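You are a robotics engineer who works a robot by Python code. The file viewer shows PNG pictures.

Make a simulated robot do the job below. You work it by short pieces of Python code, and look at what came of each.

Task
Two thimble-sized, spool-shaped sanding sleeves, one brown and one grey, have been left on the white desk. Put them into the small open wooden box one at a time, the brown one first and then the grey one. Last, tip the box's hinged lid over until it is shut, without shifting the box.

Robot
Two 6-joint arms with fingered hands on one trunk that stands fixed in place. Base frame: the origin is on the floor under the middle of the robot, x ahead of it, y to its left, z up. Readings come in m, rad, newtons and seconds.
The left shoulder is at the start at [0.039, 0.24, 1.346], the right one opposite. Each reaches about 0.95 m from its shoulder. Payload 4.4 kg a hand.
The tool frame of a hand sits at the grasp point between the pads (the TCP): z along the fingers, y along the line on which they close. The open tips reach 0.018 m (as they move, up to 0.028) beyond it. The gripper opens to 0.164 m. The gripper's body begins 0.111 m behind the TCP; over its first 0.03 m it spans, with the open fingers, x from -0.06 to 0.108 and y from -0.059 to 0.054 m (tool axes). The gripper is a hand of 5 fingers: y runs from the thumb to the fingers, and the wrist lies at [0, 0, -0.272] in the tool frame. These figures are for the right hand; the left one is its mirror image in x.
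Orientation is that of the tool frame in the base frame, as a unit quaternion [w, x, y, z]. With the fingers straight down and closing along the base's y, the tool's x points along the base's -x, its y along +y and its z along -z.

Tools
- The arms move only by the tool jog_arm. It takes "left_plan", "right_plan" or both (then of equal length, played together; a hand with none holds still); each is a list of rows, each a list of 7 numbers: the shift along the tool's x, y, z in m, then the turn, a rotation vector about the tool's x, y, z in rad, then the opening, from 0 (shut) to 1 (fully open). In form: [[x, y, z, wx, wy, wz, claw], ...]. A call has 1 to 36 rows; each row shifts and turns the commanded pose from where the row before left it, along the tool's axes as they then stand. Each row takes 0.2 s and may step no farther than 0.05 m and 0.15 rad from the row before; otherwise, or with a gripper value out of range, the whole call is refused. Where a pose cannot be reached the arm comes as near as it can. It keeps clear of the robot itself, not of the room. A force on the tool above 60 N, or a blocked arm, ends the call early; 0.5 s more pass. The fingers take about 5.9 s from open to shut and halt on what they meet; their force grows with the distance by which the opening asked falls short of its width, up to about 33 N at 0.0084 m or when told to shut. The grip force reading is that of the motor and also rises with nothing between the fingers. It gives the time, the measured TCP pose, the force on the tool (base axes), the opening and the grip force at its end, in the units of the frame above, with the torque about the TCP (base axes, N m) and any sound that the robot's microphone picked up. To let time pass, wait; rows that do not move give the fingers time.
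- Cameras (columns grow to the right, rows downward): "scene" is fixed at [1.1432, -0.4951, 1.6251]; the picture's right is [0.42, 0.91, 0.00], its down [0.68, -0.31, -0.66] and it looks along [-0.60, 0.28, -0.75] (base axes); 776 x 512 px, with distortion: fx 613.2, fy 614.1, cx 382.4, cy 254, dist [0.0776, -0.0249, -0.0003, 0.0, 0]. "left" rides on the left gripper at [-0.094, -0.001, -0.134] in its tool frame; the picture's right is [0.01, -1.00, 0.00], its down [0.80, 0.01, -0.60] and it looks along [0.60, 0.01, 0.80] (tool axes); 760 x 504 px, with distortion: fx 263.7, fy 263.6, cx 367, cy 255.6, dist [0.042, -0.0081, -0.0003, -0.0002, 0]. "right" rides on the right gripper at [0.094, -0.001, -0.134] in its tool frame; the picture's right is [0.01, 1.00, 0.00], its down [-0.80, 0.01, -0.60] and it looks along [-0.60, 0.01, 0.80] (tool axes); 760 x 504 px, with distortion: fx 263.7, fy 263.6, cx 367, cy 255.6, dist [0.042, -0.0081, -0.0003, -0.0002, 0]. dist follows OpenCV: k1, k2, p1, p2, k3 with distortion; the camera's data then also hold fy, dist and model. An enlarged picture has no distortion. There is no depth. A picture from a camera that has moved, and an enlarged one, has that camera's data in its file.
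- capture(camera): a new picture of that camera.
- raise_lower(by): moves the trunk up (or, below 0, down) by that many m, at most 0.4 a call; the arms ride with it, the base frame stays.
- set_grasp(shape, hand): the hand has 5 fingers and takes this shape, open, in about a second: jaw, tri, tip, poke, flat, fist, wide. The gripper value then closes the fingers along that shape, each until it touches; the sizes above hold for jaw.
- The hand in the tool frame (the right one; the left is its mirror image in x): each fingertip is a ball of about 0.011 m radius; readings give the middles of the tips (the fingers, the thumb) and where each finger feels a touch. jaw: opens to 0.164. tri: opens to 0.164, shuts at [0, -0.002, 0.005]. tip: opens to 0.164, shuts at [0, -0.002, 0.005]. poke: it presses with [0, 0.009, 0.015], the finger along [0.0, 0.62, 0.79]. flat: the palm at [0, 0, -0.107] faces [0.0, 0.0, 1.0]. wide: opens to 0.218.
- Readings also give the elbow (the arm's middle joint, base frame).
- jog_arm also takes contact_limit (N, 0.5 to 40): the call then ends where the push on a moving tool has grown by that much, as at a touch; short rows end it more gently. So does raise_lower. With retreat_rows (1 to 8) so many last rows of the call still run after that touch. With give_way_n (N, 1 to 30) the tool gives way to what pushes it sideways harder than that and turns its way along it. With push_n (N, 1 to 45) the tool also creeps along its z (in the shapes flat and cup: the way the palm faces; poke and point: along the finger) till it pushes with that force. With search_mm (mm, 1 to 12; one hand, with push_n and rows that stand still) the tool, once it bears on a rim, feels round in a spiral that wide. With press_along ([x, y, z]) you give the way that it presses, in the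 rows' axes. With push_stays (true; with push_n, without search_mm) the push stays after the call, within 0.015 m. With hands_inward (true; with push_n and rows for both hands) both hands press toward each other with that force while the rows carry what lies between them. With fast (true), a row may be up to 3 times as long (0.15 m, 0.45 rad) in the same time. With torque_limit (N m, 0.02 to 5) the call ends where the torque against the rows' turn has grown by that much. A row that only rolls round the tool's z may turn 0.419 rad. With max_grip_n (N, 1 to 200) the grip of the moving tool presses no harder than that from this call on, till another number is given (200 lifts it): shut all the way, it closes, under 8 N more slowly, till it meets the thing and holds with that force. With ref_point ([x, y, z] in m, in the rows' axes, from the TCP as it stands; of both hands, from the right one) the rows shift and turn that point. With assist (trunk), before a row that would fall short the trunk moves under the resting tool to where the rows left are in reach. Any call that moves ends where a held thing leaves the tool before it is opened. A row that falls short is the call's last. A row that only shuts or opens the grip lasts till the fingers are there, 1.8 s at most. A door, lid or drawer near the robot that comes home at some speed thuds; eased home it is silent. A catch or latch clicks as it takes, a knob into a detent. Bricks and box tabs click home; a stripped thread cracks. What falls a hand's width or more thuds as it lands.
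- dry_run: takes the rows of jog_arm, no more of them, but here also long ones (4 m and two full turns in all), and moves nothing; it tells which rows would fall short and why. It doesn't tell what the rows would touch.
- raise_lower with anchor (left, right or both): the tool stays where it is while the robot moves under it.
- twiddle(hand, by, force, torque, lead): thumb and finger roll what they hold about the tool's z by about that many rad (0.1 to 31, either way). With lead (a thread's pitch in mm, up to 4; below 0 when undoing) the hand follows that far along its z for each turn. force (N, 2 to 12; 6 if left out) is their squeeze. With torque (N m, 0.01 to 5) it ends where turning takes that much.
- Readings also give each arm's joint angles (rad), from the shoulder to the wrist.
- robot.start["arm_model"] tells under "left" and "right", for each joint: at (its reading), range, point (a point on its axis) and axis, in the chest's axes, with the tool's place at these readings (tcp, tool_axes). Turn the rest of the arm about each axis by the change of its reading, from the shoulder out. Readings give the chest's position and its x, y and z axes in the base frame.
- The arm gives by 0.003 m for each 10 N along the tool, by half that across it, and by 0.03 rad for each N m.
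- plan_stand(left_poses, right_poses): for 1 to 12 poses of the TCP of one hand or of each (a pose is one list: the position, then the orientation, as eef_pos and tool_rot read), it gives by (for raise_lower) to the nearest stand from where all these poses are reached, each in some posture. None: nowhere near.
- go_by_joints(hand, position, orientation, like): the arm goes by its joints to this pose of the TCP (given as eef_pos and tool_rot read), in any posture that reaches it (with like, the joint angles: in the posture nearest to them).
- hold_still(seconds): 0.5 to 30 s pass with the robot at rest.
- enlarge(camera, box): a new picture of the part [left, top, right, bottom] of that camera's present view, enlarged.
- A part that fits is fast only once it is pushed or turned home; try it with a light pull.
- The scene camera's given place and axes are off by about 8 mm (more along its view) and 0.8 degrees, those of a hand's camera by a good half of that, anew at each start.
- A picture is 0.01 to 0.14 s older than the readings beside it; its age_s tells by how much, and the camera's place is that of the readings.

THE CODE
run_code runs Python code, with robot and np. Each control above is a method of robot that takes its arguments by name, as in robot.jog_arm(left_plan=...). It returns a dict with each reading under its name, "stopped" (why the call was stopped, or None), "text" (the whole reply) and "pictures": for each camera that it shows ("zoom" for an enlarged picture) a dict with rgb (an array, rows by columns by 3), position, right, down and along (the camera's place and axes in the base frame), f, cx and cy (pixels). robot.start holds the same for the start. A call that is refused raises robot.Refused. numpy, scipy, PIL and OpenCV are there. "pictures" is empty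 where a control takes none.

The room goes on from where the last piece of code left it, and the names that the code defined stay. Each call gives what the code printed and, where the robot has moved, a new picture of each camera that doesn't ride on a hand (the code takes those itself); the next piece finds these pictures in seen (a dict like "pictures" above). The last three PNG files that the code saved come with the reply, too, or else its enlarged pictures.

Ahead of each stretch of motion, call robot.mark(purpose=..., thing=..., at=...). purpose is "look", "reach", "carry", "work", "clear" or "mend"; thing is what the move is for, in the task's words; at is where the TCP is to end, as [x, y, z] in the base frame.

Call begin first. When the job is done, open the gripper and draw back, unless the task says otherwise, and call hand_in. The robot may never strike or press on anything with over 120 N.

Request:
begin()

```text
The code runs in /workdir/runs/start0.
time_s: 0.0
left_eef_pos: [0.654, 0.2413, 1.016]
left_tool_rot: [0.0, -0.001, 1.0, 0.0]
left_wrist_force: [-1.0, -1.1, 1.1]
left_ft_torque: [-0.01, -0.01, -0.05]
left_gripper_width: 0.1638
left_grasp_force: 0.0
left_shape: jaw
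left_fingertips: [[-0.0431, 0.0933, 0.0057], [-0.0147, 0.0926, 0.0054], [0.0141, 0.0928, 0.0063], [0.0426, 0.0923, 0.0064], [0.0005, -0.0967, 0.0032]]
left_joint angles: [0.949, 0.276, 0.0, 1.112, 0.321, -2.023, 1.738]
left_elbow: [0.3427, 0.2845, 1.1675]
right_eef_pos: [0.3592, -0.484, 1.0571]
right_tool_rot: [-0.001, -0.001, 1.0, 0.001]
right_wrist_force: [0.3, 0.6, -0.3]
right_ft_torque: [0.01, -0.01, 0.01]
right_gripper_width: 0.1639
right_grasp_force: 0.0
right_shape: jaw
right_fingertips: [[0.0436, 0.0934, 0.0071], [0.0139, 0.0929, 0.0072], [-0.014, 0.0933, 0.0072], [-0.0423, 0.0926, 0.0066], [0.0001, -0.0961, 0.0037]]
right_joint angles: [-0.065, 1.63, 0.0, 2.044, -1.55, 1.482, 2.025]
right_elbow: [0.0461, -0.5968, 1.3539]
trunk travel left (down, up): [-0.589, 0.153]
chest position: [0.0099, -0.0028, 1.3421]
chest axes: [[0.9999, 0.0002, -0.0113], [-0.0002, 1.0, 0.0022], [0.0113, -0.0022, 0.9999]]
at 0 s; pictures: scene
```

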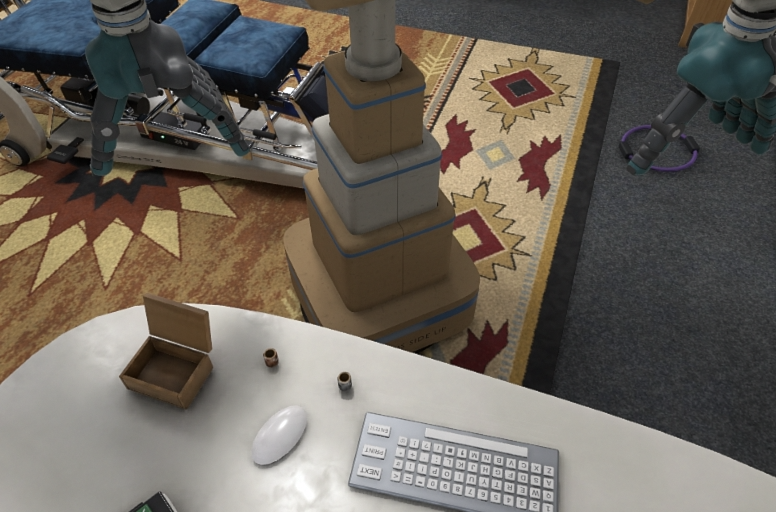

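```python
from PIL import Image
import json
print({k:(v if k not in('pictures',) else None) for k,v in robot.start.items() if k!='text'})
def sv(p,name,scale=1):
    im=Image.fromarray(np.asarray(p['rgb']).astype('uint8'))
    if scale!=1: im=im.resize((int(im.width*scale),int(im.height*scale)),Image.LANCZOS)
    im.save(name)
z1=robot.enlarge(camera='scene',box=[100,280,240,420])['pictures']['zoom']
z2=robot.enlarge(camera='scene',box=[250,330,370,410])['pictures']['zoom']
r=robot.capture(camera='right')['pictures']['right']
sv(z1,'a.png');sv(z2,'b.png');sv(r,'c.png')
for p in (z1,z2,r): print({k:(v if k!='rgb' else v.shape) for k,v in p.items()})
```

```text
{'stopped': None, 'time_s': 0.0, 'left_eef_pos': [0.654, 0.2413, 1.016], 'left_tool_rot': [0.0, -0.001, 1.0, 0.0], 'left_wrist_force': [-1.0, -1.1, 1.1], 'left_ft_torque': [-0.01, -0.01, -0.05], 'left_gripper_width': 0.1638, 'left_grasp_force': 0.0, 'left_shape': 'jaw', 'left_fingertips': [[-0.0431, 0.0933, 0.0057], [-0.0147, 0.0926, 0.0054], [0.0141, 0.0928, 0.0063], [0.0426, 0.0923, 0.0064], [0.0005, -0.0967, 0.0032]], 'left_joint angles': [0.949, 0.276, 0.0, 1.112, 0.321, -2.023, 1.738], 'left_elbow': [0.3427, 0.2845, 1.1675], 'right_eef_pos': [0.3592, -0.484, 1.0571], 'right_tool_rot': [-0.001, -0.001, 1.0, 0.001], 'right_wrist_force': [0.3, 0.6, -0.3], 'right_ft_torque': [0.01, -0.01, 0.01], 'right_gripper_width': 0.1639, 'right_grasp_force': 0.0, 'right_shape': 'jaw', 'right_fingertips': [[0.0436, 0.0934, 0.0071], [0.0139, 0.0929, 0.0072], [-0.014, 0.0933, 0.0072], [-0.0423, 0.0926, 0.0066], [0.0001, -0.0961, 0.0037]], 'right_joint angles': [-0.065, 1.63, 0.0, 2.044, -1.55, 1.482, 2.025], 'right_elbow': [0.0461, -0.5968, 1.3539], 'trunk travel left (down, up)': [-0.589, 0.153], 'chest position': [0.0099, -0.0028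, 1.3421], 'chest axes': [[0.9999, 0.0002, -0.0113], [-0.0002, 1.0, 0.0022], [0.0113, -0.0022, 0.9999]], 'pictures': None, 'arm_model': {'left': {'at': [0.94894, 0.27629, 0.0, 1.11125, 0.32044, -2.02231, 1.73817], 'range': [[-1.15192, 2.96706], [-0.40143, 2.56563], [0.0, 0.0], [0.03491, 2.51327], [-2.86234, 2.86234], [-2.00713, 2.00713], [-3.00197, 3.00197]], 'point': [[0.0122, 0.1733, -0.0048], [0.0294, 0.2427, 0.0037], [0.1159, 0.2584, -0.0556], [0.3357, 0.2877, -0.1699], [0.4423, 0.2796, -0.1489], [0.6376, 0.2468, -0.0486], [0.6385, 0.2466, -0.1036]], 'axis': [[0.0017, -0.956, -0.2934], [0.5779, -0.2385, 0.7805], [0.0, 0.0, 0.0], [-0.0177, -0.9598, -0.2802], [-0.8799, 0.148, -0.4515], [-0.1664, -0.9861, 0.0009], [-0.0166, 0.0037, 0.9999]], 'slides': [False, False, False, False, False, False, False], 'tcp': [0.6421, 0.2457, -0.3206], 'tool_axes': [[-0.9999, -0.0003, -0.0166], [-0.0002, 1.0, -0.0037], [0.0166, -0.0037, -0.9999]]}, 'right': {'at': [-0.0644, 1.62979, 0.0, 2.04396, -1.54985, 1.48161, 2.02511], 'range': [[-1.15192, 2.96706], [-0.40143, 2.56563], [0.0, 0.0], [0.03491, 2.51327], [-2.86234, 2.86234], [-2.00713, 2.00713], [-3.00197, 3.00197]], 'point': [[0.0121, -0.1675, -0.004], [0.0108, -0.2395, -0.0038], [0.0091, -0.3453, 0.0027], [0.036, -0.5929, 0.0162], [0.1432, -0.5749, 0.009], [0.342, -0.4777, -0.0082], [0.3428, -0.4779, -0.0632]], 'axis': [[-0.0018, -0.9547, 0.2976], [-0.9983, 0.0192, 0.0555], [0.0, 0.0, 0.0], [0.0566, 0.0605, 0.9966], [0.8958, 0.4377, -0.0774], [-0.4396, 0.8982, -0.0085], [0.0143, -0.0025, -0.9999]], 'slides': [False, False, False, False, False, False, False], 'tcp': [0.3459, -0.4784, -0.2801], 'tool_axes': [[-0.9999, -0.0009, -0.0143], [-0.0008, 1.0, -0.0025], [0.0143, -0.0025, -0.9999]]}}}
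{'position': array([ 1.1432, -0.4951,  1.6251]), 'right': array([0.417 , 0.9089, 0.    ]), 'down': array([ 0.6799, -0.3119, -0.6637]), 'along': array([-0.6032,  0.2768, -0.748 ]), 'f': 2268.8, 'cx': 1163.6, 'cy': -94.9, 'age_s': 0.091, 'rgb': (513, 776, 3)}
{'position': array([ 1.1432, -0.4951,  1.6251]), 'right': array([0.417 , 0.9089, 0.    ]), 'down': array([ 0.6799, -0.3119, -0.6637]), 'along': array([-0.6032,  0.2768, -0.748 ]), 'f': 3957.7, 'cx': 853.0, 'cy': -487.7, 'age_s': 0.091, 'rgb': (513, 776, 3)}
{'position': array([ 0.264 , -0.4847,  1.1919]), 'right': array([-0.0128,  0.9999,  0.0013]), 'down': array([0.8024, 0.0094, 0.5967]), 'along': array([ 0.5966,  0.0087, -0.8025]), 'f': 263.7, 'cx': 367.0, 'cy': 255.6, 'fy': 263.6, 'dist': array([ 0.042 , -0.0081, -0.0003, -0.0002,  0.    ]), 'model': 'radial', 'age_s': 0.067, 'rgb': (504, 760, 3)}
at 0 s; pictures: a.png, b.png, c.png
```

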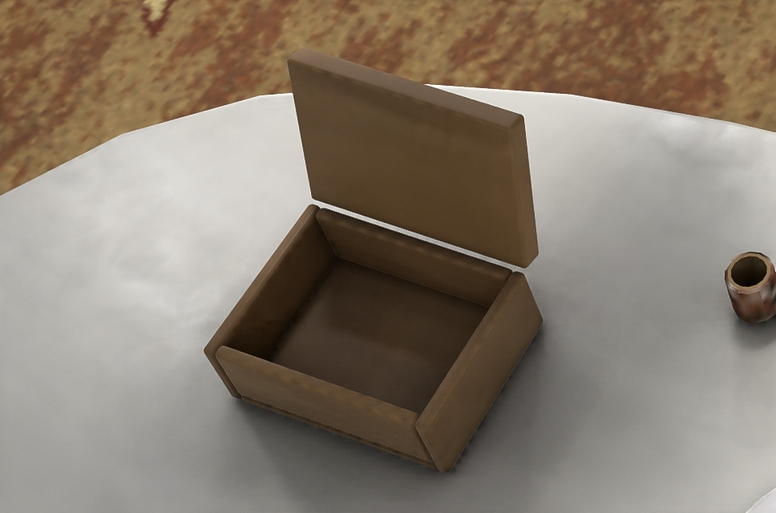

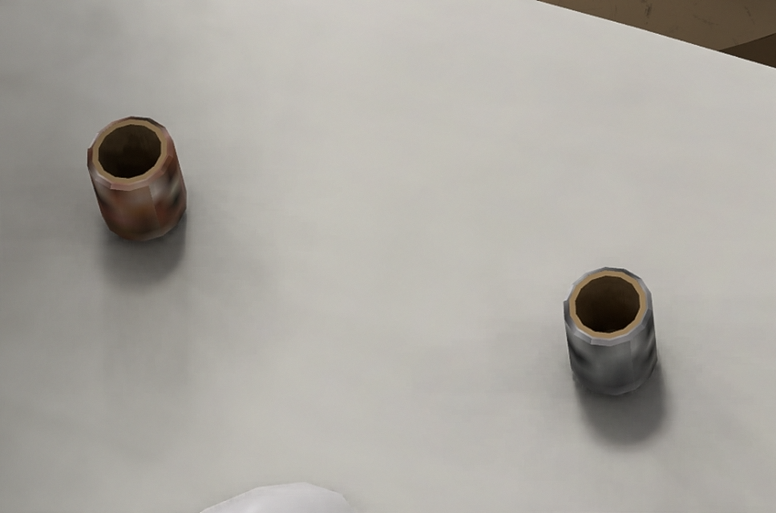

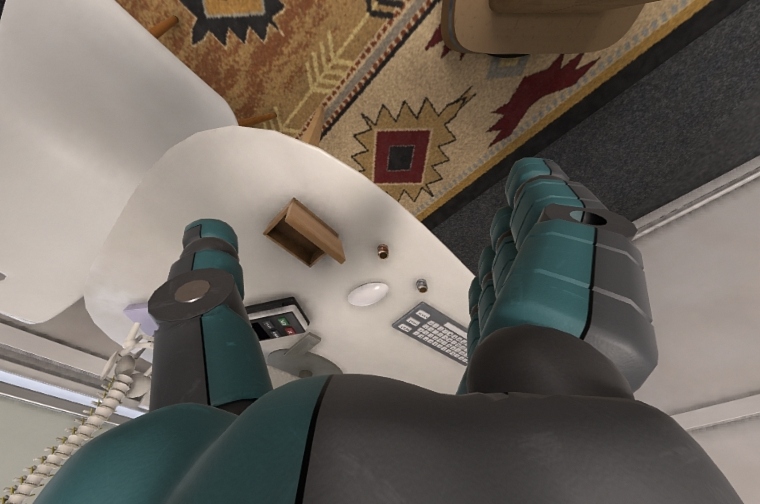

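```python
z3=robot.enlarge(camera='right',box=[250,185,370,285])['pictures']['zoom']
z4=robot.enlarge(camera='right',box=[345,230,455,310])['pictures']['zoom']
l=robot.capture(camera='left')['pictures']['left']
sv(z3,'a.png');sv(z4,'b.png');sv(l,'c.png')
for p in (z3,z4,l): print({k:(v if k!='rgb' else v.shape) for k,v in p.items()})
```

```text
{'position': array([ 0.264 , -0.4847,  1.1919]), 'right': array([-0.0128,  0.9999,  0.0013]), 'down': array([0.8024, 0.0094, 0.5967]), 'along': array([ 0.5966,  0.0087, -0.8025]), 'f': 1333.8, 'cx': 665.8, 'cy': 355.9, 'age_s': 0.067, 'rgb': (505, 760, 3)}
{'position': array([ 0.264 , -0.4847,  1.1919]), 'right': array([-0.0128,  0.9999,  0.0013]), 'down': array([0.8024, 0.0094, 0.5967]), 'along': array([ 0.5966,  0.0087, -0.8025]), 'f': 1665.5, 'cx': 172.7, 'cy': 161.4, 'age_s': 0.067, 'rgb': (505, 760, 3)}
{'position': array([0.7476, 0.2404, 1.1512]), 'right': array([-1.230e-02, -9.999e-01,  9.000e-04]), 'down': array([-0.7999,  0.0104,  0.6   ]), 'along': array([-0.6   ,  0.0067, -0.8   ]), 'f': 263.7, 'cx': 367.0, 'cy': 255.6, 'fy': 263.6, 'dist': array([ 0.042 , -0.0081, -0.0003, -0.0002,  0.    ]), 'model': 'radial', 'age_s': 0.084, 'rgb': (504, 760, 3)}
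at 0 s; pictures: a.png, b.png, c.png
```

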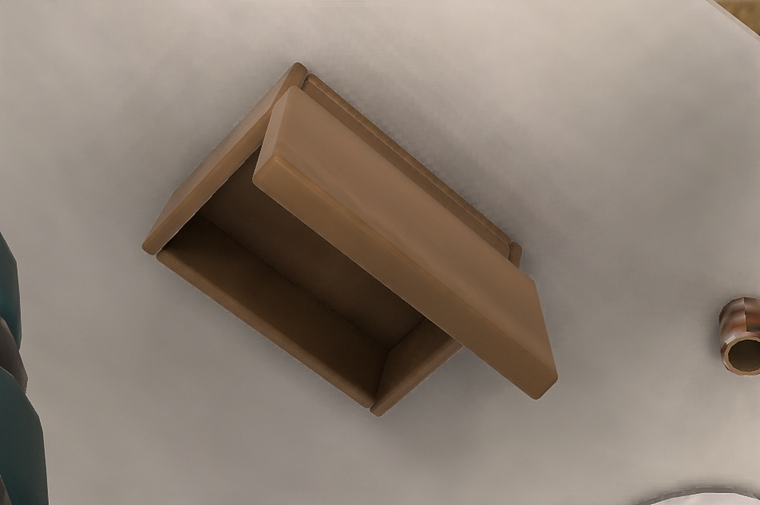

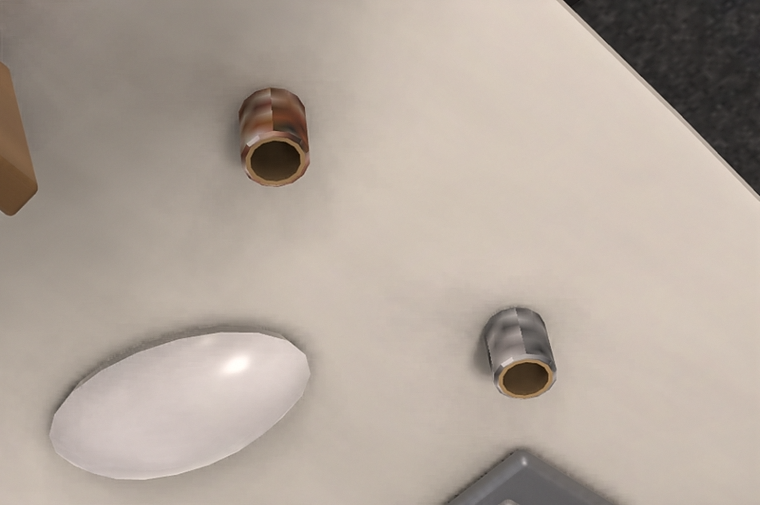

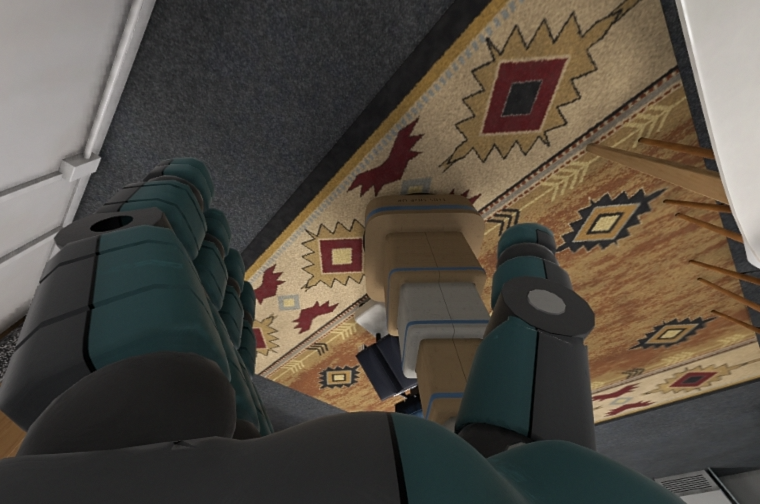

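```python
import cv2
np.set_printoptions(precision=4,suppress=True)
def ray(p,u,v):
    if 'dist' in p and p['dist'] is not None:
        K=np.array([[p['f'],0,p['cx']],[0,p.get('fy',p['f']),p['cy']],[0,0,1]])
        x,y=cv2.undistortPoints(np.array([[[u,v]]],float),K,np.array(p['dist'],float))[0,0]
    else:
        x=(u-p['cx'])/p['f'];y=(v-p['cy'])/p['f']
    d=np.array(p['along'])+x*np.array(p['right'])+y*np.array(p['down'])
    return np.array(p['position'],float),d/np.linalg.norm(d)
def tri(*rs):
    A=np.zeros((3,3));b=np.zeros(3)
    for o,d in rs:
        M=np.eye(3)-np.outer(d,d);A+=M;b+=M@o
    x=np.linalg.solve(A,b)
    return x,[round(float(np.linalg.norm(np.cross(x-o,d))),4) for o,d in rs]
def onz(p,u,v,z):
    o,d=ray(p,u,v);return o+d*(z-o[2])/d[2]
def proj(p,X):
    d=np.array(X)-np.array(p['position']);c=np.array([d@np.array(p['right']),d@np.array(p['down']),d@np.array(p['along'])])
    if 'dist' in p and p['dist'] is not None:
        K=np.array([[p['f'],0,p['cx']],[0,p.get('fy',p['f']),p['cy']],[0,0,1]])
        return cv2.projectPoints(c[None],np.zeros(3),np.zeros(3),K,np.array(p['dist'],float))[0][0,0]
    return np.array([p['cx']+p['f']*c[0]/c[2],p['cy']+p['f']*c[1]/c[2]])
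print('brown top',tri(ray(z2,130,151),ray(z4,275.5,160)))
print('grey top',tri(ray(z2,608,304),ray(z4,525.5,378)))
print('box front -y top corner',tri(ray(z1,205,350),ray(z3,147,252)))
print('box front +y top corner',tri(ray(z1,424,432),ray(z3,378,414)))
print('lid top -y inner',tri(ray(z1,289,60),ray(z3,254,180)))
print('lid top +y inner',tri(ray(z1,511,127),ray(z3,537,398)))
print('lid top +y outer',tri(ray(z1,523,115),ray(z3,557,377)))
print('lid top -y outer',tri(ray(z1,301,48),ray(z3,274,155)))
print('box back +y bottom',tri(ray(z1,543,322),ray(z3,520,244)))
```

```text
brown top (array([ 0.5754, -0.4414,  0.7722]), [0.0065, 0.0065])
grey top (array([ 0.668 , -0.3494,  0.7736]), [0.0071, 0.0071])
box front -y top corner (array([ 0.5225, -0.6617,  0.7844]), [0.0054, 0.0054])
box front +y top corner (array([ 0.5986, -0.5873,  0.7819]), [0.0063, 0.0063])
lid top -y inner (array([ 0.4499, -0.592 ,  0.8608]), [0.0056, 0.0056])
lid top +y inner (array([ 0.5262, -0.5154,  0.8621]), [0.0061, 0.0061])
lid top +y outer (array([ 0.52  , -0.5092,  0.8593]), [0.0059, 0.0059])
lid top -y outer (array([ 0.4433, -0.5862,  0.8582]), [0.0053, 0.0053])
box back +y bottom (array([ 0.5427, -0.5312,  0.7443]), [0.0067, 0.0067])
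at 0 s; pictures: none, as the robot has not moved
```

```python
z5=robot.enlarge(camera='scene',box=[60,0,280,190])['pictures']['zoom']
z6=robot.enlarge(camera='scene',box=[600,40,776,190])['pictures']['zoom']
sv(z5,'a.png');sv(z6,'b.png')
from scipy.spatial.transform import Rotation as Rot
def Rq(q): return Rot.from_quat([q[1],q[2],q[3],q[0]]).as_matrix()
def qR(R):
    q=Rot.from_matrix(R).as_quat();return [float(q[3]),float(q[0]),float(q[1]),float(q[2])]
def tipsW(s,h='right'):
    return np.array(s[h+'_eef_pos'])+np.array(s[h+'_fingertips'])@Rq(s[h+'_tool_rot']).T
S0=robot.start
def draw(p,pts,name,rad=0.011,scale=1):
    im=np.ascontiguousarray(np.asarray(p['rgb']).astype('uint8')).copy()
    if scale!=1: im=cv2.resize(im,None,fx=scale,fy=scale,interpolation=cv2.INTER_CUBIC)
    for X in pts:
        u=proj(p,X);d=(X-np.array(p['position']))@np.array(p['along'])
        cv2.circle(im,(int(round((u[0]+.5)*scale-.5)),int(round((u[1]+.5)*scale-.5))),max(1,int(round(rad*p['f']/d*scale))),(255,0,0),1)
    Image.fromarray(im).save(name)
draw(z5,tipsW(S0),'a.png');draw(z6,tipsW(S0,'left'),'b.png');draw(r,tipsW(S0),'c.png')
print([proj(z5,X) for X in tipsW(S0)]);print([proj(z6,X) for X in tipsW(S0,'left')])
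```

```text
[array([520.4295, 309.6981]), array([533.4711, 339.0448]), array([547.6946, 367.0984]), array([560.4639, 396.2763]), array([185.4099, 441.5061])]
[array([688.0216, 386.4189]), array([639.1001, 350.2323]), array([591.5885, 316.3617]), array([545.7797, 283.046 ]), array([290.0896, 440.5732])]
at 0 s; pictures: a.png, b.png, c.png
```

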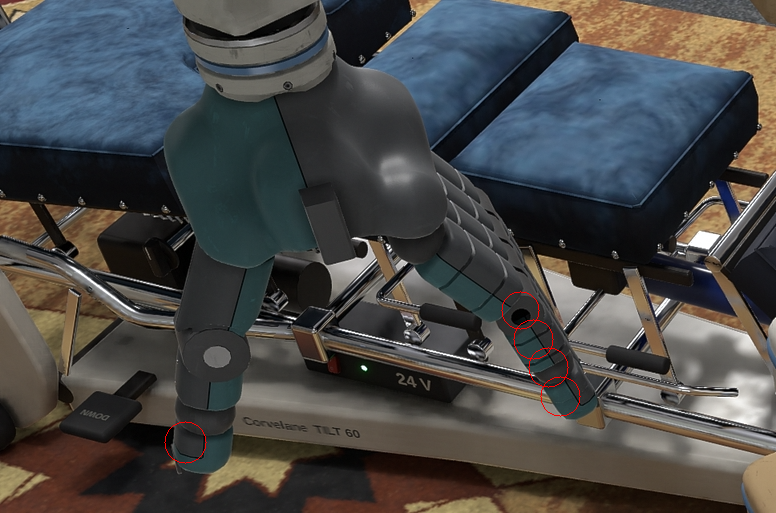

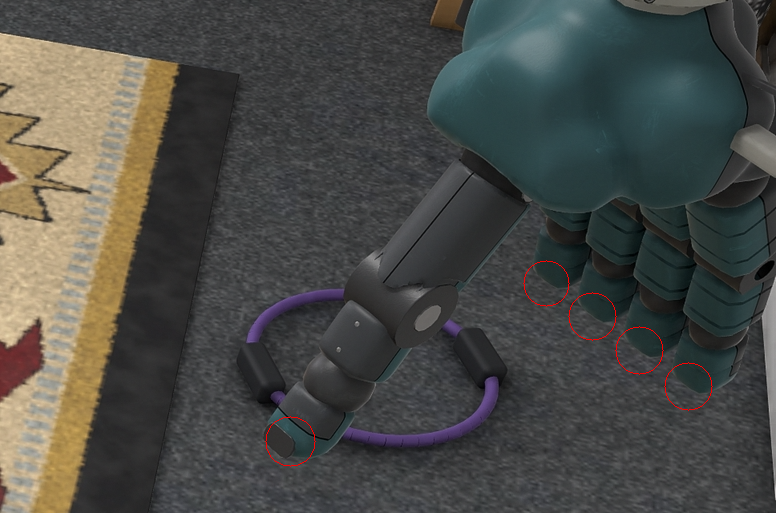

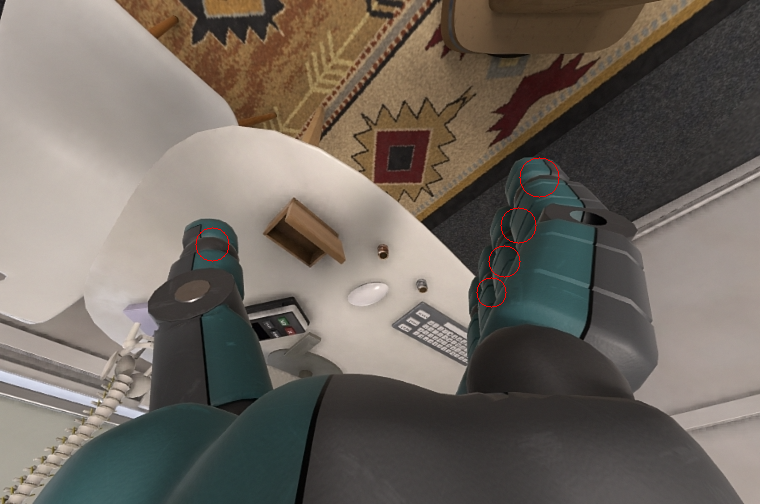

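```python
robot.mark(purpose='reach',thing='brown sanding sleeve',at=[0.575,-0.441,0.77])
S1=robot.set_grasp(shape='tip',hand='right')
print(S1['text'])
z7=robot.enlarge(camera='scene',box=[60,0,280,190])['pictures']['zoom']
r1=robot.capture(camera='right')['pictures']['right']
draw(z7,tipsW(S1),'a.png');draw(r1,tipsW(S1),'b.png')
```

```text
time_s: 0.9
left_eef_pos: [0.6531, 0.2418, 1.0165]
left_tool_rot: [-0.001, -0.001, 1.0, 0.001]
left_wrist_force: [-0.4, -0.5, -0.6]
left_ft_torque: [0.0, 0.0, 0.0]
left_gripper_width: 0.1638
left_grasp_force: 0.1
left_shape: jaw
left_fingertips: [[-0.0431, 0.0933, 0.0057], [-0.0147, 0.0926, 0.0054], [0.0141, 0.0928, 0.0063], [0.0426, 0.0923, 0.0064], [0.0005, -0.0967, 0.0032]]
left_joint angles: [0.949, 0.276, 0.0, 1.112, 0.319, -2.025, 1.738]
left_elbow: [0.3427, 0.2845, 1.1675]
right_eef_pos: [0.359, -0.4838, 1.0574]
right_tool_rot: [-0.002, -0.001, 1.0, 0.002]
right_wrist_force: [0.7, 0.5, 0.0]
right_ft_torque: [0.02, -0.01, 0.03]
right_gripper_width: 0.1639
right_grasp_force: 0.1
right_shape: tip
right_fingertips: [[0.0436, 0.0934, 0.0071], [0.0139, 0.0929, 0.0072], [-0.014, 0.0933, 0.0072], [-0.0423, 0.0926, 0.0066], [0.0001, -0.0961, 0.0037]]
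right_joint angles: [-0.061, 1.627, 0.0, 2.044, -1.55, 1.489, 2.025]
right_elbow: [0.0503, -0.5945, 1.3555]
trunk travel left (down, up): [-0.589, 0.153]
chest position: [0.0099, -0.0029, 1.3421]
chest axes: [[0.9999, 0.0, -0.0113], [0.0, 1.0, 0.0023], [0.0113, -0.0023, 0.9999]]
at 1 s; pictures: scene, a.png, b.png
```

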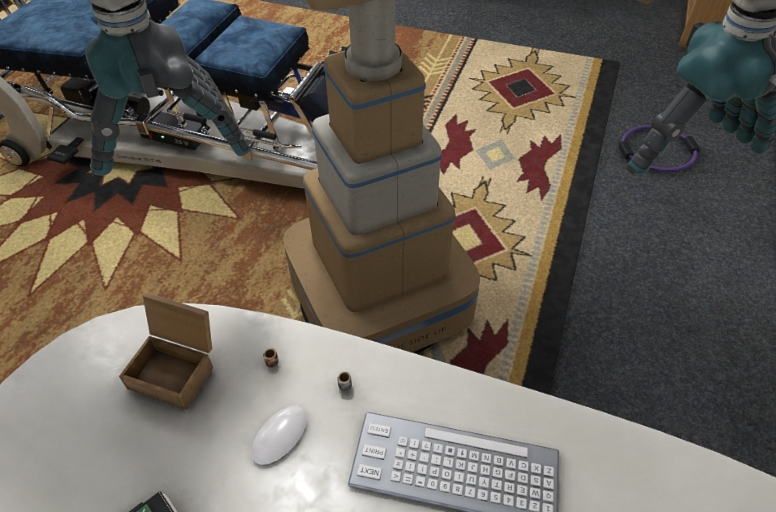

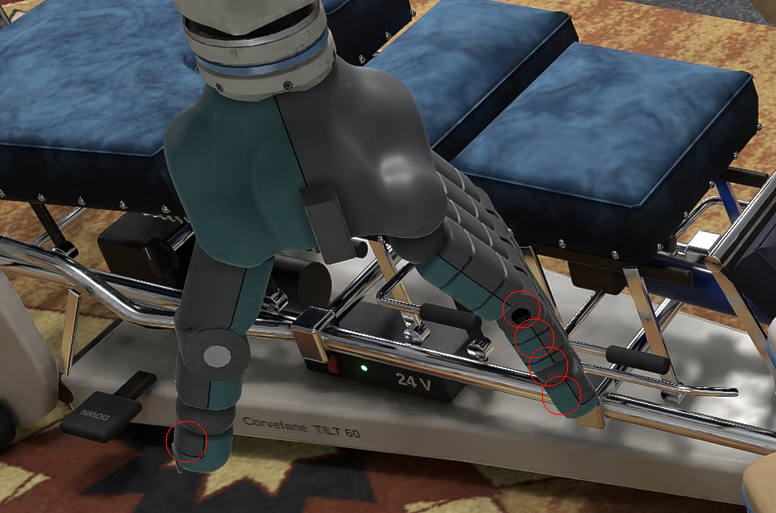

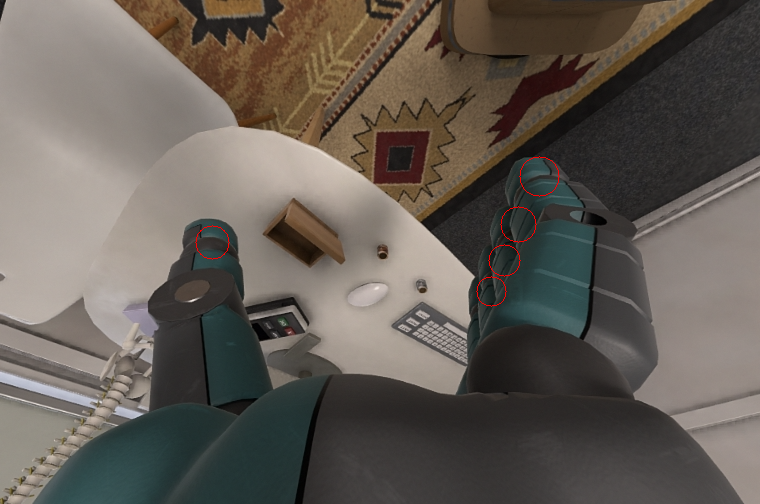

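```python
sc0=robot.start['pictures']['scene']
def topmap(p,z,name,x0=0.35,x1=0.95,y0=-0.8,y1=-0.1,res=0.001):
    xs=np.arange(x1,x0,-res);ys=np.arange(y1,y0,-res)
    X,Y=np.meshgrid(xs,ys,indexing='ij');P=np.stack([X,Y,np.full_like(X,z)],-1).reshape(-1,3)-np.array(p['position'])
    c=np.stack([P@np.array(p['right']),P@np.array(p['down']),P@np.array(p['along'])],-1)
    K=np.array([[p['f'],0,p['cx']],[0,p.get('fy',p['f']),p['cy']],[0,0,1]])
    uv=cv2.projectPoints(c,np.zeros(3),np.zeros(3),K,np.array(p.get('dist',np.zeros(5)),float))[0].reshape(X.shape+(2,)).astype('float32')
    im=cv2.remap(np.asarray(p['rgb']).astype('uint8'),uv[...,0],uv[...,1],cv2.INTER_CUBIC)
    for x in np.arange(np.ceil(x0*10)/10,x1,0.1):
        i=int((x1-x)/res);cv2.line(im,(0,i),(im.shape[1],i),(0,120,255),1);cv2.putText(im,'%.1f'%x,(2,i-2),0,0.4,(255,0,0))
    for y in np.arange(np.ceil(y0*10)/10,y1,0.1):
        j=int((y1-y)/res);cv2.line(im,(j,0),(j,im.shape[0]),(0,120,255),1);cv2.putText(im,'%.1f'%y,(j+2,12),0,0.4,(255,0,0))
    Image.fromarray(im).save(name)
topmap(sc0,0.755,'a.png')
R0=np.diag([-1.,1,-1])
def Ryaw(deg,tx=0,ty=0): return Rot.from_euler('z',deg,degrees=True).as_matrix()@R0@Rot.from_rotvec(np.radians([tx,ty,0])).as_matrix()
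for nm,P,yw in [('brown',[0.575,-0.441,0.767],0),('brown',[0.575,-0.441,0.767],-45),('grey',[0.668,-0.349,0.767],0),('grey',[0.668,-0.349,0.767],-45),('box',[0.533,-0.597,0.772],-45)]:
    print(nm,yw,robot.plan_stand(right_poses=[P+qR(Ryaw(yw))])['text'])
```

```text
brown 0 by: -0.2
brown -45 by: -0.2
grey 0 by: None
grey -45 by: None
box -45 by: -0.4
at 1 s; pictures: scene, a.png
```

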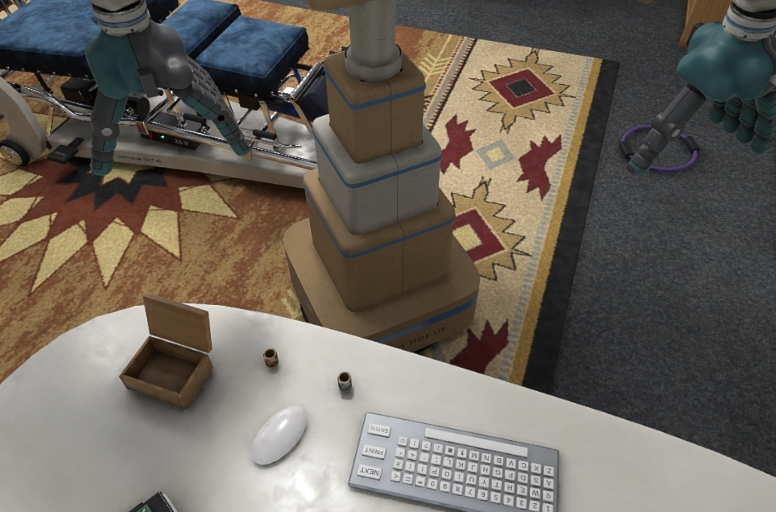

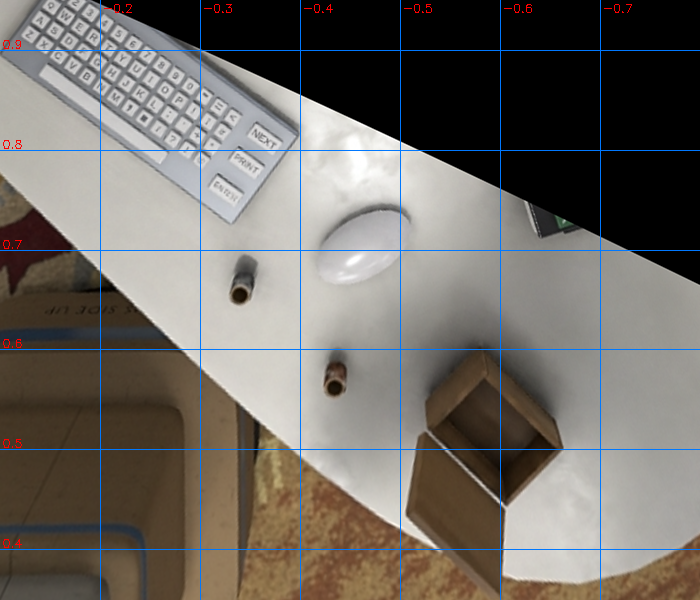

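```python
from scipy.optimize import least_squares
AM=robot.start['arm_model']['right']
q0=np.array(AM['at']);PT=np.array(AM['point']);AX=np.array(AM['axis']);RG=np.array(AM['range'])
def fk(q,cp,cR,full=False):
    R=np.eye(3);t=np.zeros(3);pts=[]
    for i in range(7):
        pts.append(cp+cR@(R@PT[i]+t))
        if i==2: continue
        Ri=Rot.from_rotvec(AX[i]/np.linalg.norm(AX[i])*(q[i]-q0[i])).as_matrix()
        t=t+R@(PT[i]-Ri@PT[i]);R=R@Ri
    p=cp+cR@(R@np.array(AM['tcp'])+t);Rt=cR@R@np.array(AM['tool_axes']).T
    return (p,Rt,pts) if full else (p,Rt)
cp0=np.array(S1['chest position']);cR0=np.array(S1['chest axes']).T
print(fk(np.array(S1['right_joint angles']),cp0,cR0))
IDX=[0,1,3,4,5,6]
def ik(P,R,cp,cR,qi):
    def f(x):
        q=np.zeros(7);q[IDX]=x;p,Rt=fk(q,cp,cR)
        return np.r_[p-P,0.3*Rot.from_matrix(Rt@R.T).as_rotvec()]
    s=least_squares(f,np.clip(np.array(qi)[IDX],RG[IDX,0]+1e-3,RG[IDX,1]-1e-3),bounds=(RG[IDX,0],RG[IDX,1]))
    q=np.zeros(7);q[IDX]=s.x;return q,np.linalg.norm(s.fun)
for dz in (0,-0.1,-0.2,-0.3,-0.4):
  for nm,P,yw in [('brown',[0.575,-0.441,0.767],0),('grey',[0.668,-0.349,0.767],0),('box',[0.533,-0.597,0.772],-45),('boxup',[0.533,-0.597,0.9],-45)]:
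    q,e=ik(np.array(P),Ryaw(yw),cp0+[0,0,dz],cR0,q0);print(dz,nm,q,round(e,4))
def rel(P0,Ra,P1,Rb,claw):
    return [float(v) for v in np.r_[Ra.T@(np.array(P1)-P0),Rot.from_matrix(Ra.T@Rb).as_rotvec(),claw]]
Pc=np.array(S1['right_eef_pos']);Rc=Rq(S1['right_tool_rot'])
for nm,P,yw in [('brown',[0.575,-0.441,0.767],0),('grey',[0.668,-0.349,0.767],0),('box',[0.533,-0.597,0.772],-45),('grey+.25',[0.668,-0.349,1.017],0),('box+.25',[0.533,-0.597,1.022],-45)]:
    print(nm,robot.dry_run(right_plan=[rel(Pc,Rc,P,Ryaw(yw),1)])['text'])
```

```text
(array([ 0.352 , -0.4805,  1.0574]), array([[-1.    , -0.0018, -0.0003],
       [-0.0018,  1.    , -0.0008],
       [ 0.0003, -0.0008, -1.    ]]))
0 brown [ 0.6177  0.4704  0.      0.7949 -2.7011  1.4578  1.4115] 0.0
0 grey [ 1.0048  0.3184  0.      0.1767 -2.8099  1.1594  1.432 ] 0.0197
0 box [ 0.7301  0.6864  0.      0.346  -2.5349  1.2621  1.8478] 0.0
0 boxup [ 0.5807  0.831   0.      0.9273 -2.4163  1.6617  2.0623] 0.0
-0.1 brown [ 0.5958  0.553   0.      1.1063 -2.628   1.7358  1.5048] 0.0
-0.1 grey [ 0.9576  0.3684  0.      0.5555 -2.8022  1.5286  1.4984] 0.0
-0.1 box [ 0.5822  0.7993  0.      0.86   -2.4431  1.5991  2.0338] 0.0
-0.1 boxup [ 0.632   0.939   0.      1.0716 -2.3269  1.8532  2.1344] 0.0
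-0.2 brown [ 0.6584  0.6425  0.      1.2661 -2.5308  1.9487  1.5816] 0.0
-0.2 grey [ 0.9626  0.4241  0.      0.8325 -2.7609  1.8078  1.5573] 0.0
-0.2 box [ 0.6097  0.9102  0.      1.0439 -2.3496  1.803   2.1186] 0.0
-0.2 boxup [ 0.7478  1.0295  0.      1.1094 -2.267   2.0071  2.1621] 0.0041
-0.3 brown [ 0.7174  0.7708  0.      1.3474 -2.3531  2.0071  1.6458] 0.0331
-0.3 grey [ 1.064   0.4803  0.      0.9182 -2.7175  1.9976  1.5878] 0.0
-0.3 box [ 0.7159  1.0035  0.      1.1043 -2.2862  1.9757  2.1576] 0.0
-0.3 boxup [ 0.7505  1.1915  0.      1.2315 -2.0577  2.0071  2.2478] 0.0459
-0.4 brown [ 0.7287  0.9616  0.      1.4942 -2.079   2.0071  1.7758] 0.071
-0.4 grey [ 1.3614  0.5165  0.      0.5765 -2.7636  2.0071  1.5033] 0.0229
-0.4 box [ 0.7515  1.1428  0.      1.1933 -2.1205  2.0071  2.2186] 0.035
-0.4 boxup [ 0.7782  1.353   0.      1.3224 -1.8687  2.0071  2.3297] 0.0838
brown every row is in reach
right fingertips at the last pose, as now bent (base frame): [[0.529, -0.348, 0.761], [0.558, -0.348, 0.761], [0.586, -0.348, 0.761], [0.615, -0.348, 0.761], [0.571, -0.537, 0.765]]
grey right hand would fall short: row 1 (row 1: the arm is stretched; short by 0.024 m and 0.0 rad; the last pose is in reach with the trunk moved by -0.05 m; with assist the robot looks for a place from which the rows are in reach)
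right fingertips at the last pose, as now bent (base frame): [[0.622, -0.256, 0.761], [0.651, -0.256, 0.761], [0.679, -0.256, 0.761], [0.708, -0.256, 0.761], [0.665, -0.445, 0.765]]
box every row is in reach
right fingertips at the last pose, as now bent (base frame): [[0.565, -0.501, 0.766], [0.585, -0.521, 0.767], [0.605, -0.541, 0.767], [0.626, -0.561, 0.767], [0.461, -0.664, 0.77]]
grey+.25 right hand would fall short: row 1 (row 1: joint 5 at its end (1 is at the shoulder); short by 0.256 m and 0.017 rad; another posture of the arm reaches the last pose; with assist the robot looks for a place from which the rows are in reach)
right fingertips at the last pose, as now bent (base frame): [[0.621, -0.255, 1.011], [0.65, -0.255, 1.011], [0.678, -0.255, 1.011], [0.707, -0.255, 1.011], [0.664, -0.444, 1.015]]
box+.25 every row is in reach
right fingertips at the last pose, as now bent (base frame): [[0.564, -0.5, 1.016], [0.585, -0.52, 1.017], [0.605, -0.54, 1.017], [0.625, -0.561, 1.017], [0.461, -0.664, 1.02]]
at 1 s; pictures: scene
```

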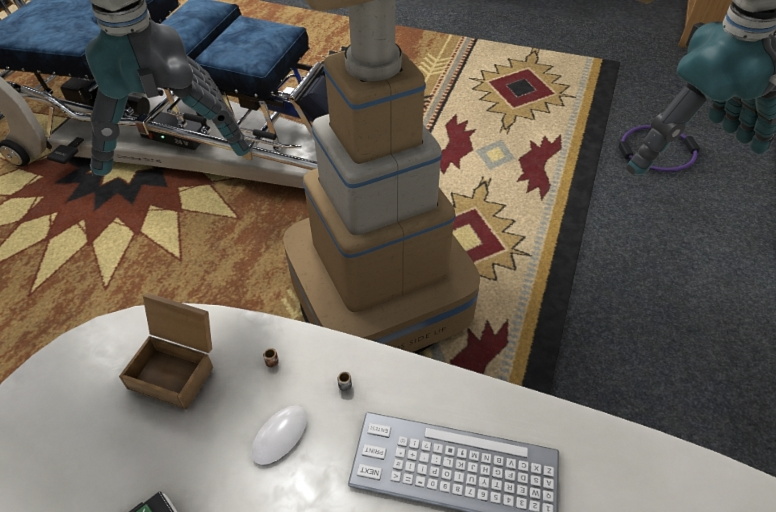

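```python
VIEWS=[]
def shots(S,tag,targets):
    out={}
    full=robot.capture(camera='right')['pictures']['right'];out['full']=full
    for nm,(X,half) in targets.items():
        u=proj(full,X);d=(np.array(X)-full['position'])@full['along'];h=max(42,half*full['f']/d)
        b=[max(0,u[0]-1.5*h),max(0,u[1]-h),min(760,u[0]+1.5*h),min(504,u[1]+h)]
        try: out[nm]=robot.enlarge(camera='right',box=[int(v) for v in b])['pictures']['zoom']
        except Exception as e: print(nm,e)
    VIEWS.append((tag,S,out));return out
def rows_from(P0,Ra,poses):
    rows=[];P=np.array(P0,float);R=Ra
    for Pn,Rn,c in poses:
        rows.append(rel(P,R,Pn,Rn,c));P=np.array(Pn,float);R=Rn
    return rows
def ease(n): 
    t=np.arange(1,n+1)/n;return t*t*(3-2*t)
def slerp(Ra,Rb,s): return Ra@Rot.from_rotvec(s*Rot.from_matrix(Ra.T@Rb).as_rotvec()).as_matrix()
def cur(S): return np.array(S['right_eef_pos']),Rq(S['right_tool_rot'])
def show(S):
    print('\n'.join(l for l in S['text'].split('\n') if not l.startswith('left_') and not l.startswith('chest axes')));print('stopped',S['stopped'])
BR=np.array([0.575,-0.441,0.772]);GR=np.array([0.668,-0.349,0.773]);BX=np.array([0.52,-0.585,0.80])
robot.mark(purpose='reach',thing='brown sanding sleeve',at=[0.578,-0.443,0.77])
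S2=robot.raise_lower(by=-0.10);show(S2)
v2=shots(S2,'low',{'br':(BR,0.03),'gr':(GR,0.03),'box':(BX,0.09)})
P,R=cur(S2);T=np.array([0.578,-0.443,0.895])
rows=rows_from(P,R,[(P+(T-P)*np.array([s,s,s**2]),slerp(R,Ryaw(0),s),0.32) for s in ease(18)])
d=robot.dry_run(right_plan=rows);print(d['text'])
if 'every row is in reach' in d['text'] and P[2]>0.94:
    S3=robot.jog_arm(right_plan=rows);show(S3)
    v3=shots(S3,'hover',{'br':(BR,0.03),'gr':(GR,0.03),'box':(BX,0.09)})
    draw(v3['full'],tipsW(S3),'a.png');sv(v3['br'],'b.png');sv(v3['box'],'c.png')
```

```text
time_s: 2.7
right_eef_pos: [0.3594, -0.4813, 0.9591]
right_tool_rot: [-0.002, -0.001, 1.0, 0.001]
right_wrist_force: [-0.6, -1.3, 0.8]
right_ft_torque: [0.01, -0.02, -0.01]
right_gripper_width: 0.1639
right_grasp_force: 0.0
right_shape: tip
right_fingertips: [[0.0436, 0.0934, 0.0071], [0.0139, 0.0929, 0.0072], [-0.014, 0.0933, 0.0072], [-0.0423, 0.0926, 0.0066], [0.0001, -0.0961, 0.0037]]
right_joint angles: [-0.11, 1.721, 0.0, 2.053, -1.496, 1.388, 2.021]
right_elbow: [0.0476, -0.5948, 1.2869]
trunk travel left (down, up): [-0.489, 0.253]
chest position: [0.0129, -0.0033, 1.2426]
stopped None
right hand would fall short: row 10, 12 (row 10: joint 5 at its end (1 is at the shoulder); short by 0.021 m and 0.017 rad; another posture of the arm reaches the last pose; with assist the robot looks for a place from which the rows are in reach)
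right fingertips at the last pose, as now bent (base frame): [[0.531, -0.351, 0.888], [0.56, -0.351, 0.888], [0.588, -0.351, 0.888], [0.617, -0.351, 0.888], [0.573, -0.54, 0.891]]
at 3 s; pictures: scene, 028_zoom.png, 029_zoom.png, 030_zoom.png
```

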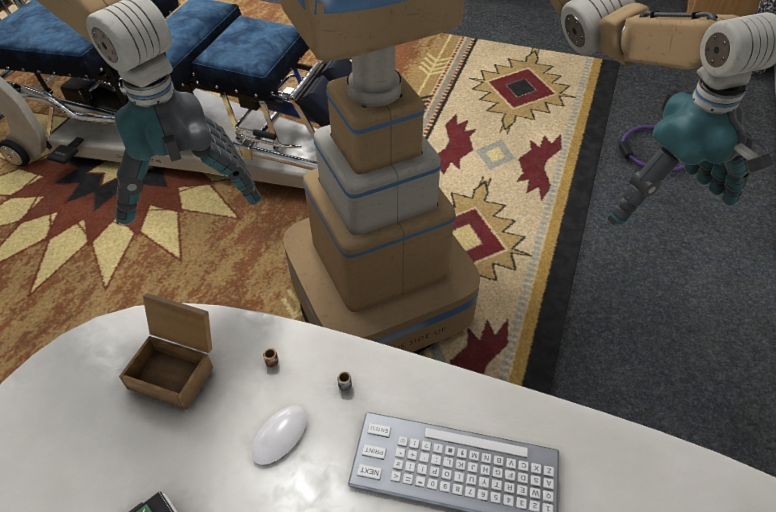

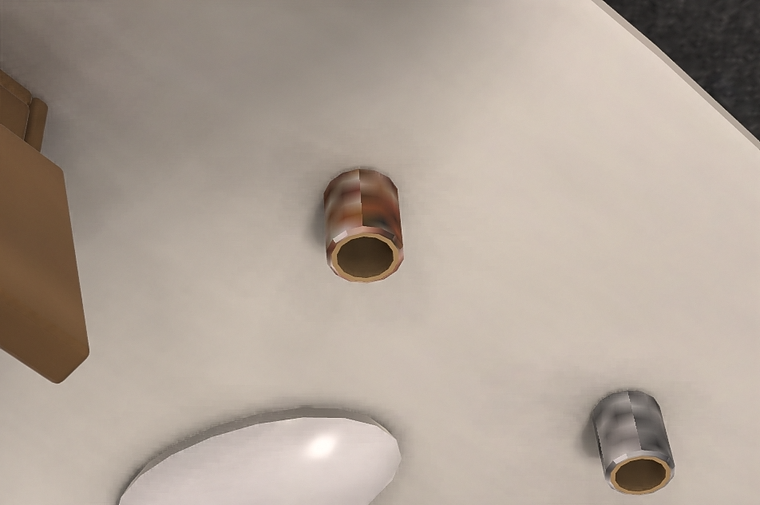

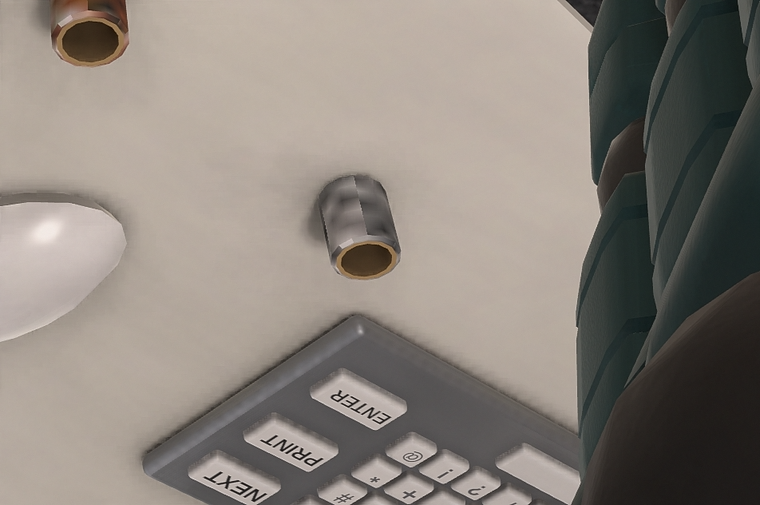

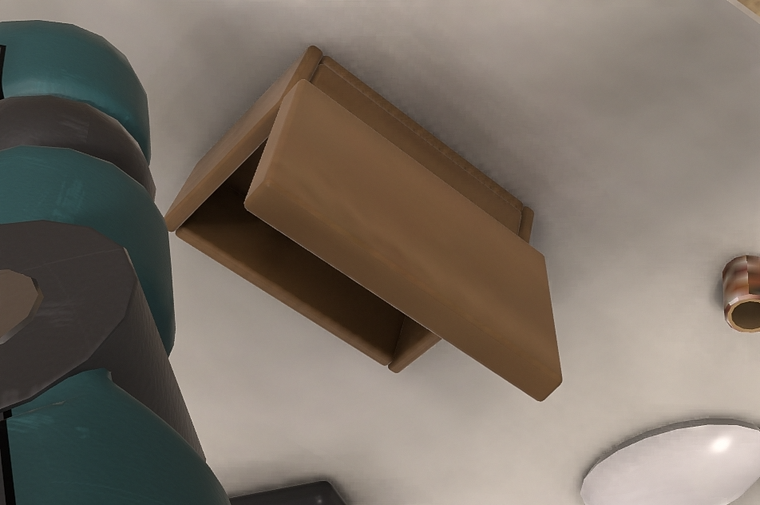

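```python
def chest(S): return np.array(S['chest position']),np.array(S['chest axes']).T
def ikpath(S,poses,every=1):
    cp,cR=chest(S);q=np.array(S['right_joint angles']);p,_=fk(q,cp,cR);off=np.array(S['right_eef_pos'])-p
    for i,(Pn,Rn,c) in enumerate(poses):
        q,e=ik(np.array(Pn)-off,Rn,cp,cR,q)
        if i%every==0 or i==len(poses)-1: print(i+1,np.array(Pn).round(3),q.round(2),round(e,4))
poses=[(P+(T-P)*np.array([s,s,s**2]),slerp(R,Ryaw(0),s),0.32) for s in ease(18)]
ikpath(S2,poses)
poses=[(P+(T-P)*s,slerp(R,Ryaw(0),s),0.32) for s in ease(18)]
print(robot.dry_run(right_plan=rows_from(P,R,poses))['text'])
ikpath(S2,poses,3)
```

```text
1 [ 0.361 -0.481  0.959] [-0.08  1.68  0.    2.04 -1.52  1.44  2.02] 0.0
2 [ 0.367 -0.48   0.959] [-0.02  1.6   0.    2.03 -1.56  1.52  2.03] 0.0
3 [ 0.376 -0.478  0.959] [ 0.05  1.51  0.    2.02 -1.62  1.62  2.03] 0.0
4 [ 0.387 -0.476  0.958] [ 0.12  1.41  0.    1.99 -1.68  1.72  2.02] 0.0
5 [ 0.401 -0.474  0.957] [ 0.19  1.32  0.    1.96 -1.74  1.81  2.01] 0.0
6 [ 0.416 -0.471  0.955] [ 0.25  1.22  0.    1.92 -1.81  1.89  1.99] 0.0
7 [ 0.433 -0.468  0.952] [ 0.31  1.14  0.    1.87 -1.89  1.96  1.96] 0.0
8 [ 0.451 -0.465  0.948] [ 0.37  1.06  0.    1.82 -1.97  2.01  1.92] 0.0005
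9 [ 0.469 -0.462  0.943] [ 0.4   1.02  0.    1.77 -2.02  2.01  1.89] 0.0065
10 [ 0.487 -0.459  0.937] [ 0.43  0.97  0.    1.72 -2.08  2.01  1.85] 0.0111
11 [ 0.505 -0.456  0.931] [ 0.47  0.92  0.    1.66 -2.15  2.01  1.81] 0.0141
12 [ 0.521 -0.453  0.924] [ 0.51  0.86  0.    1.6  -2.22  2.01  1.76] 0.0152
13 [ 0.537 -0.45   0.917] [ 0.55  0.81  0.    1.53 -2.29  2.01  1.72] 0.0142
14 [ 0.55  -0.448  0.91 ] [ 0.59  0.77  0.    1.47 -2.35  2.01  1.68] 0.0114
15 [ 0.562 -0.446  0.904] [ 0.63  0.73  0.    1.41 -2.4   2.01  1.65] 0.0077
16 [ 0.571 -0.444  0.899] [ 0.65  0.71  0.    1.37 -2.44  2.01  1.63] 0.0038
17 [ 0.576 -0.443  0.896] [ 0.67  0.69  0.    1.34 -2.47  2.01  1.62] 0.0009
18 [ 0.578 -0.443  0.895] [ 0.68  0.69  0.    1.33 -2.48  2.01  1.62] 0.0
right hand would fall short: row 10, 13 (row 10: joint 5 at its end (1 is at the shoulder); short by 0.011 m and 0.017 rad; another posture of the arm reaches the last pose; with assist the robot looks for a place from which the rows are in reach)
right fingertips at the last pose, as now bent (base frame): [[0.531, -0.351, 0.888], [0.56, -0.351, 0.888], [0.588, -0.351, 0.888], [0.617, -0.351, 0.888], [0.574, -0.54, 0.891]]
1 [ 0.361 -0.481  0.959] [-0.08  1.67  0.    2.04 -1.52  1.44  2.02] 0.0
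4 [ 0.387 -0.476  0.951] [ 0.11  1.39  0.    1.99 -1.7   1.72  2.02] 0.0
7 [ 0.433 -0.468  0.938] [ 0.3   1.11  0.    1.86 -1.93  1.95  1.94] 0.0
10 [ 0.487 -0.459  0.922] [ 0.42  0.93  0.    1.71 -2.13  2.01  1.83] 0.0076
13 [ 0.537 -0.45   0.907] [ 0.55  0.79  0.    1.52 -2.31  2.01  1.71] 0.0105
16 [ 0.571 -0.444  0.897] [ 0.65  0.7   0.    1.37 -2.45  2.01  1.63] 0.0028
18 [ 0.578 -0.443  0.895] [ 0.68  0.69  0.    1.33 -2.48  2.01  1.62] 0.0
at 3 s; pictures: scene
```

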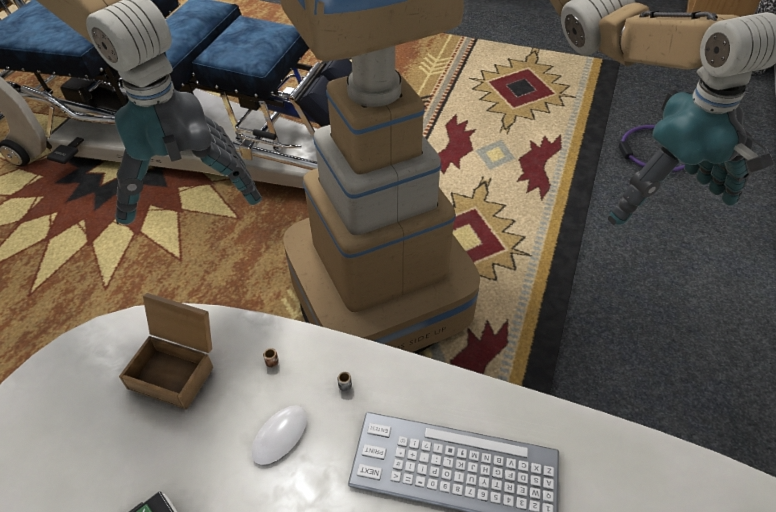

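```python
T=np.array([0.578,-0.443,0.875])
poses=[(P+(T-P)*np.array([s,s,s**3]),slerp(R,Ryaw(0),s)@Rot.from_rotvec([0,-np.radians(9*np.sin(np.pi*s**1.3)+2*s),0]).as_matrix(),0.32) for s in ease(18)]
ikpath(S2,poses,2)
rows=rows_from(P,R,poses)
d=robot.dry_run(right_plan=rows);print(d['text'])
if 'every row is in reach' in d['text']:
    S3=robot.jog_arm(right_plan=rows);show(S3)
    v3=shots(S3,'hover',{'br':(BR,0.03),'gr':(GR,0.03),'box':(BX,0.09)})
    draw(v3['full'],tipsW(S3),'a.png');sv(v3['br'],'b.png');sv(v3['box'],'c.png')
```

```text
1 [ 0.361 -0.481  0.959] [-0.08  1.68  0.    2.05 -1.51  1.43  2.02] 0.0
3 [ 0.376 -0.478  0.959] [ 0.01  1.56  0.    2.03 -1.59  1.55  2.03] 0.0
5 [ 0.401 -0.474  0.959] [ 0.1   1.42  0.    2.   -1.69  1.65  2.03] 0.0
7 [ 0.433 -0.468  0.956] [ 0.19  1.29  0.    1.97 -1.81  1.72  2.01] 0.0
9 [ 0.469 -0.462  0.949] [ 0.28  1.15  0.    1.91 -1.95  1.78  1.97] 0.0
11 [ 0.505 -0.456  0.934] [ 0.37  0.99  0.    1.81 -2.11  1.86  1.89] 0.0
13 [ 0.537 -0.45   0.914] [ 0.48  0.85  0.    1.66 -2.26  1.92  1.78] 0.0
15 [ 0.562 -0.446  0.892] [ 0.56  0.74  0.    1.49 -2.39  1.95  1.69] 0.0
17 [ 0.576 -0.443  0.877] [ 0.62  0.69  0.    1.38 -2.47  1.95  1.63] 0.0
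18 [ 0.578 -0.443  0.875] [ 0.63  0.68  0.    1.36 -2.48  1.95  1.62] 0.0
every row is in reach
right fingertips at the last pose, as now bent (base frame): [[0.531, -0.351, 0.866], [0.56, -0.351, 0.867], [0.588, -0.351, 0.868], [0.617, -0.351, 0.869], [0.574, -0.54, 0.871]]
time_s: 7.3
right_eef_pos: [0.5734, -0.4458, 0.8758]
right_tool_rot: [0.019, -0.002, 1.0, 0.0]
right_wrist_force: [0.3, -0.5, 0.0]
right_ft_torque: [-0.01, -0.01, 0.03]
right_gripper_width: 0.0529
right_grasp_force: 0.1
right_shape: tip
right_fingertips: [[0.0432, 0.0374, 0.0062], [0.0135, 0.0377, 0.0062], [-0.0133, 0.0369, 0.0059], [-0.0434, 0.0371, 0.0058], [-0.0003, -0.0409, 0.0031]]
right_joint angles: [0.607, 0.693, 0.0, 1.393, -2.459, 1.943, 1.632]
right_elbow: [0.2458, -0.4472, 1.0343]
right joints allow a turn about the tool's z of: [1.396, -4.538]
trunk travel left (down, up): [-0.489, 0.253]
chest position: [0.0153, -0.0027, 1.241]
stopped None
at 7 s; pictures: scene, a.png, b.png, c.png
```

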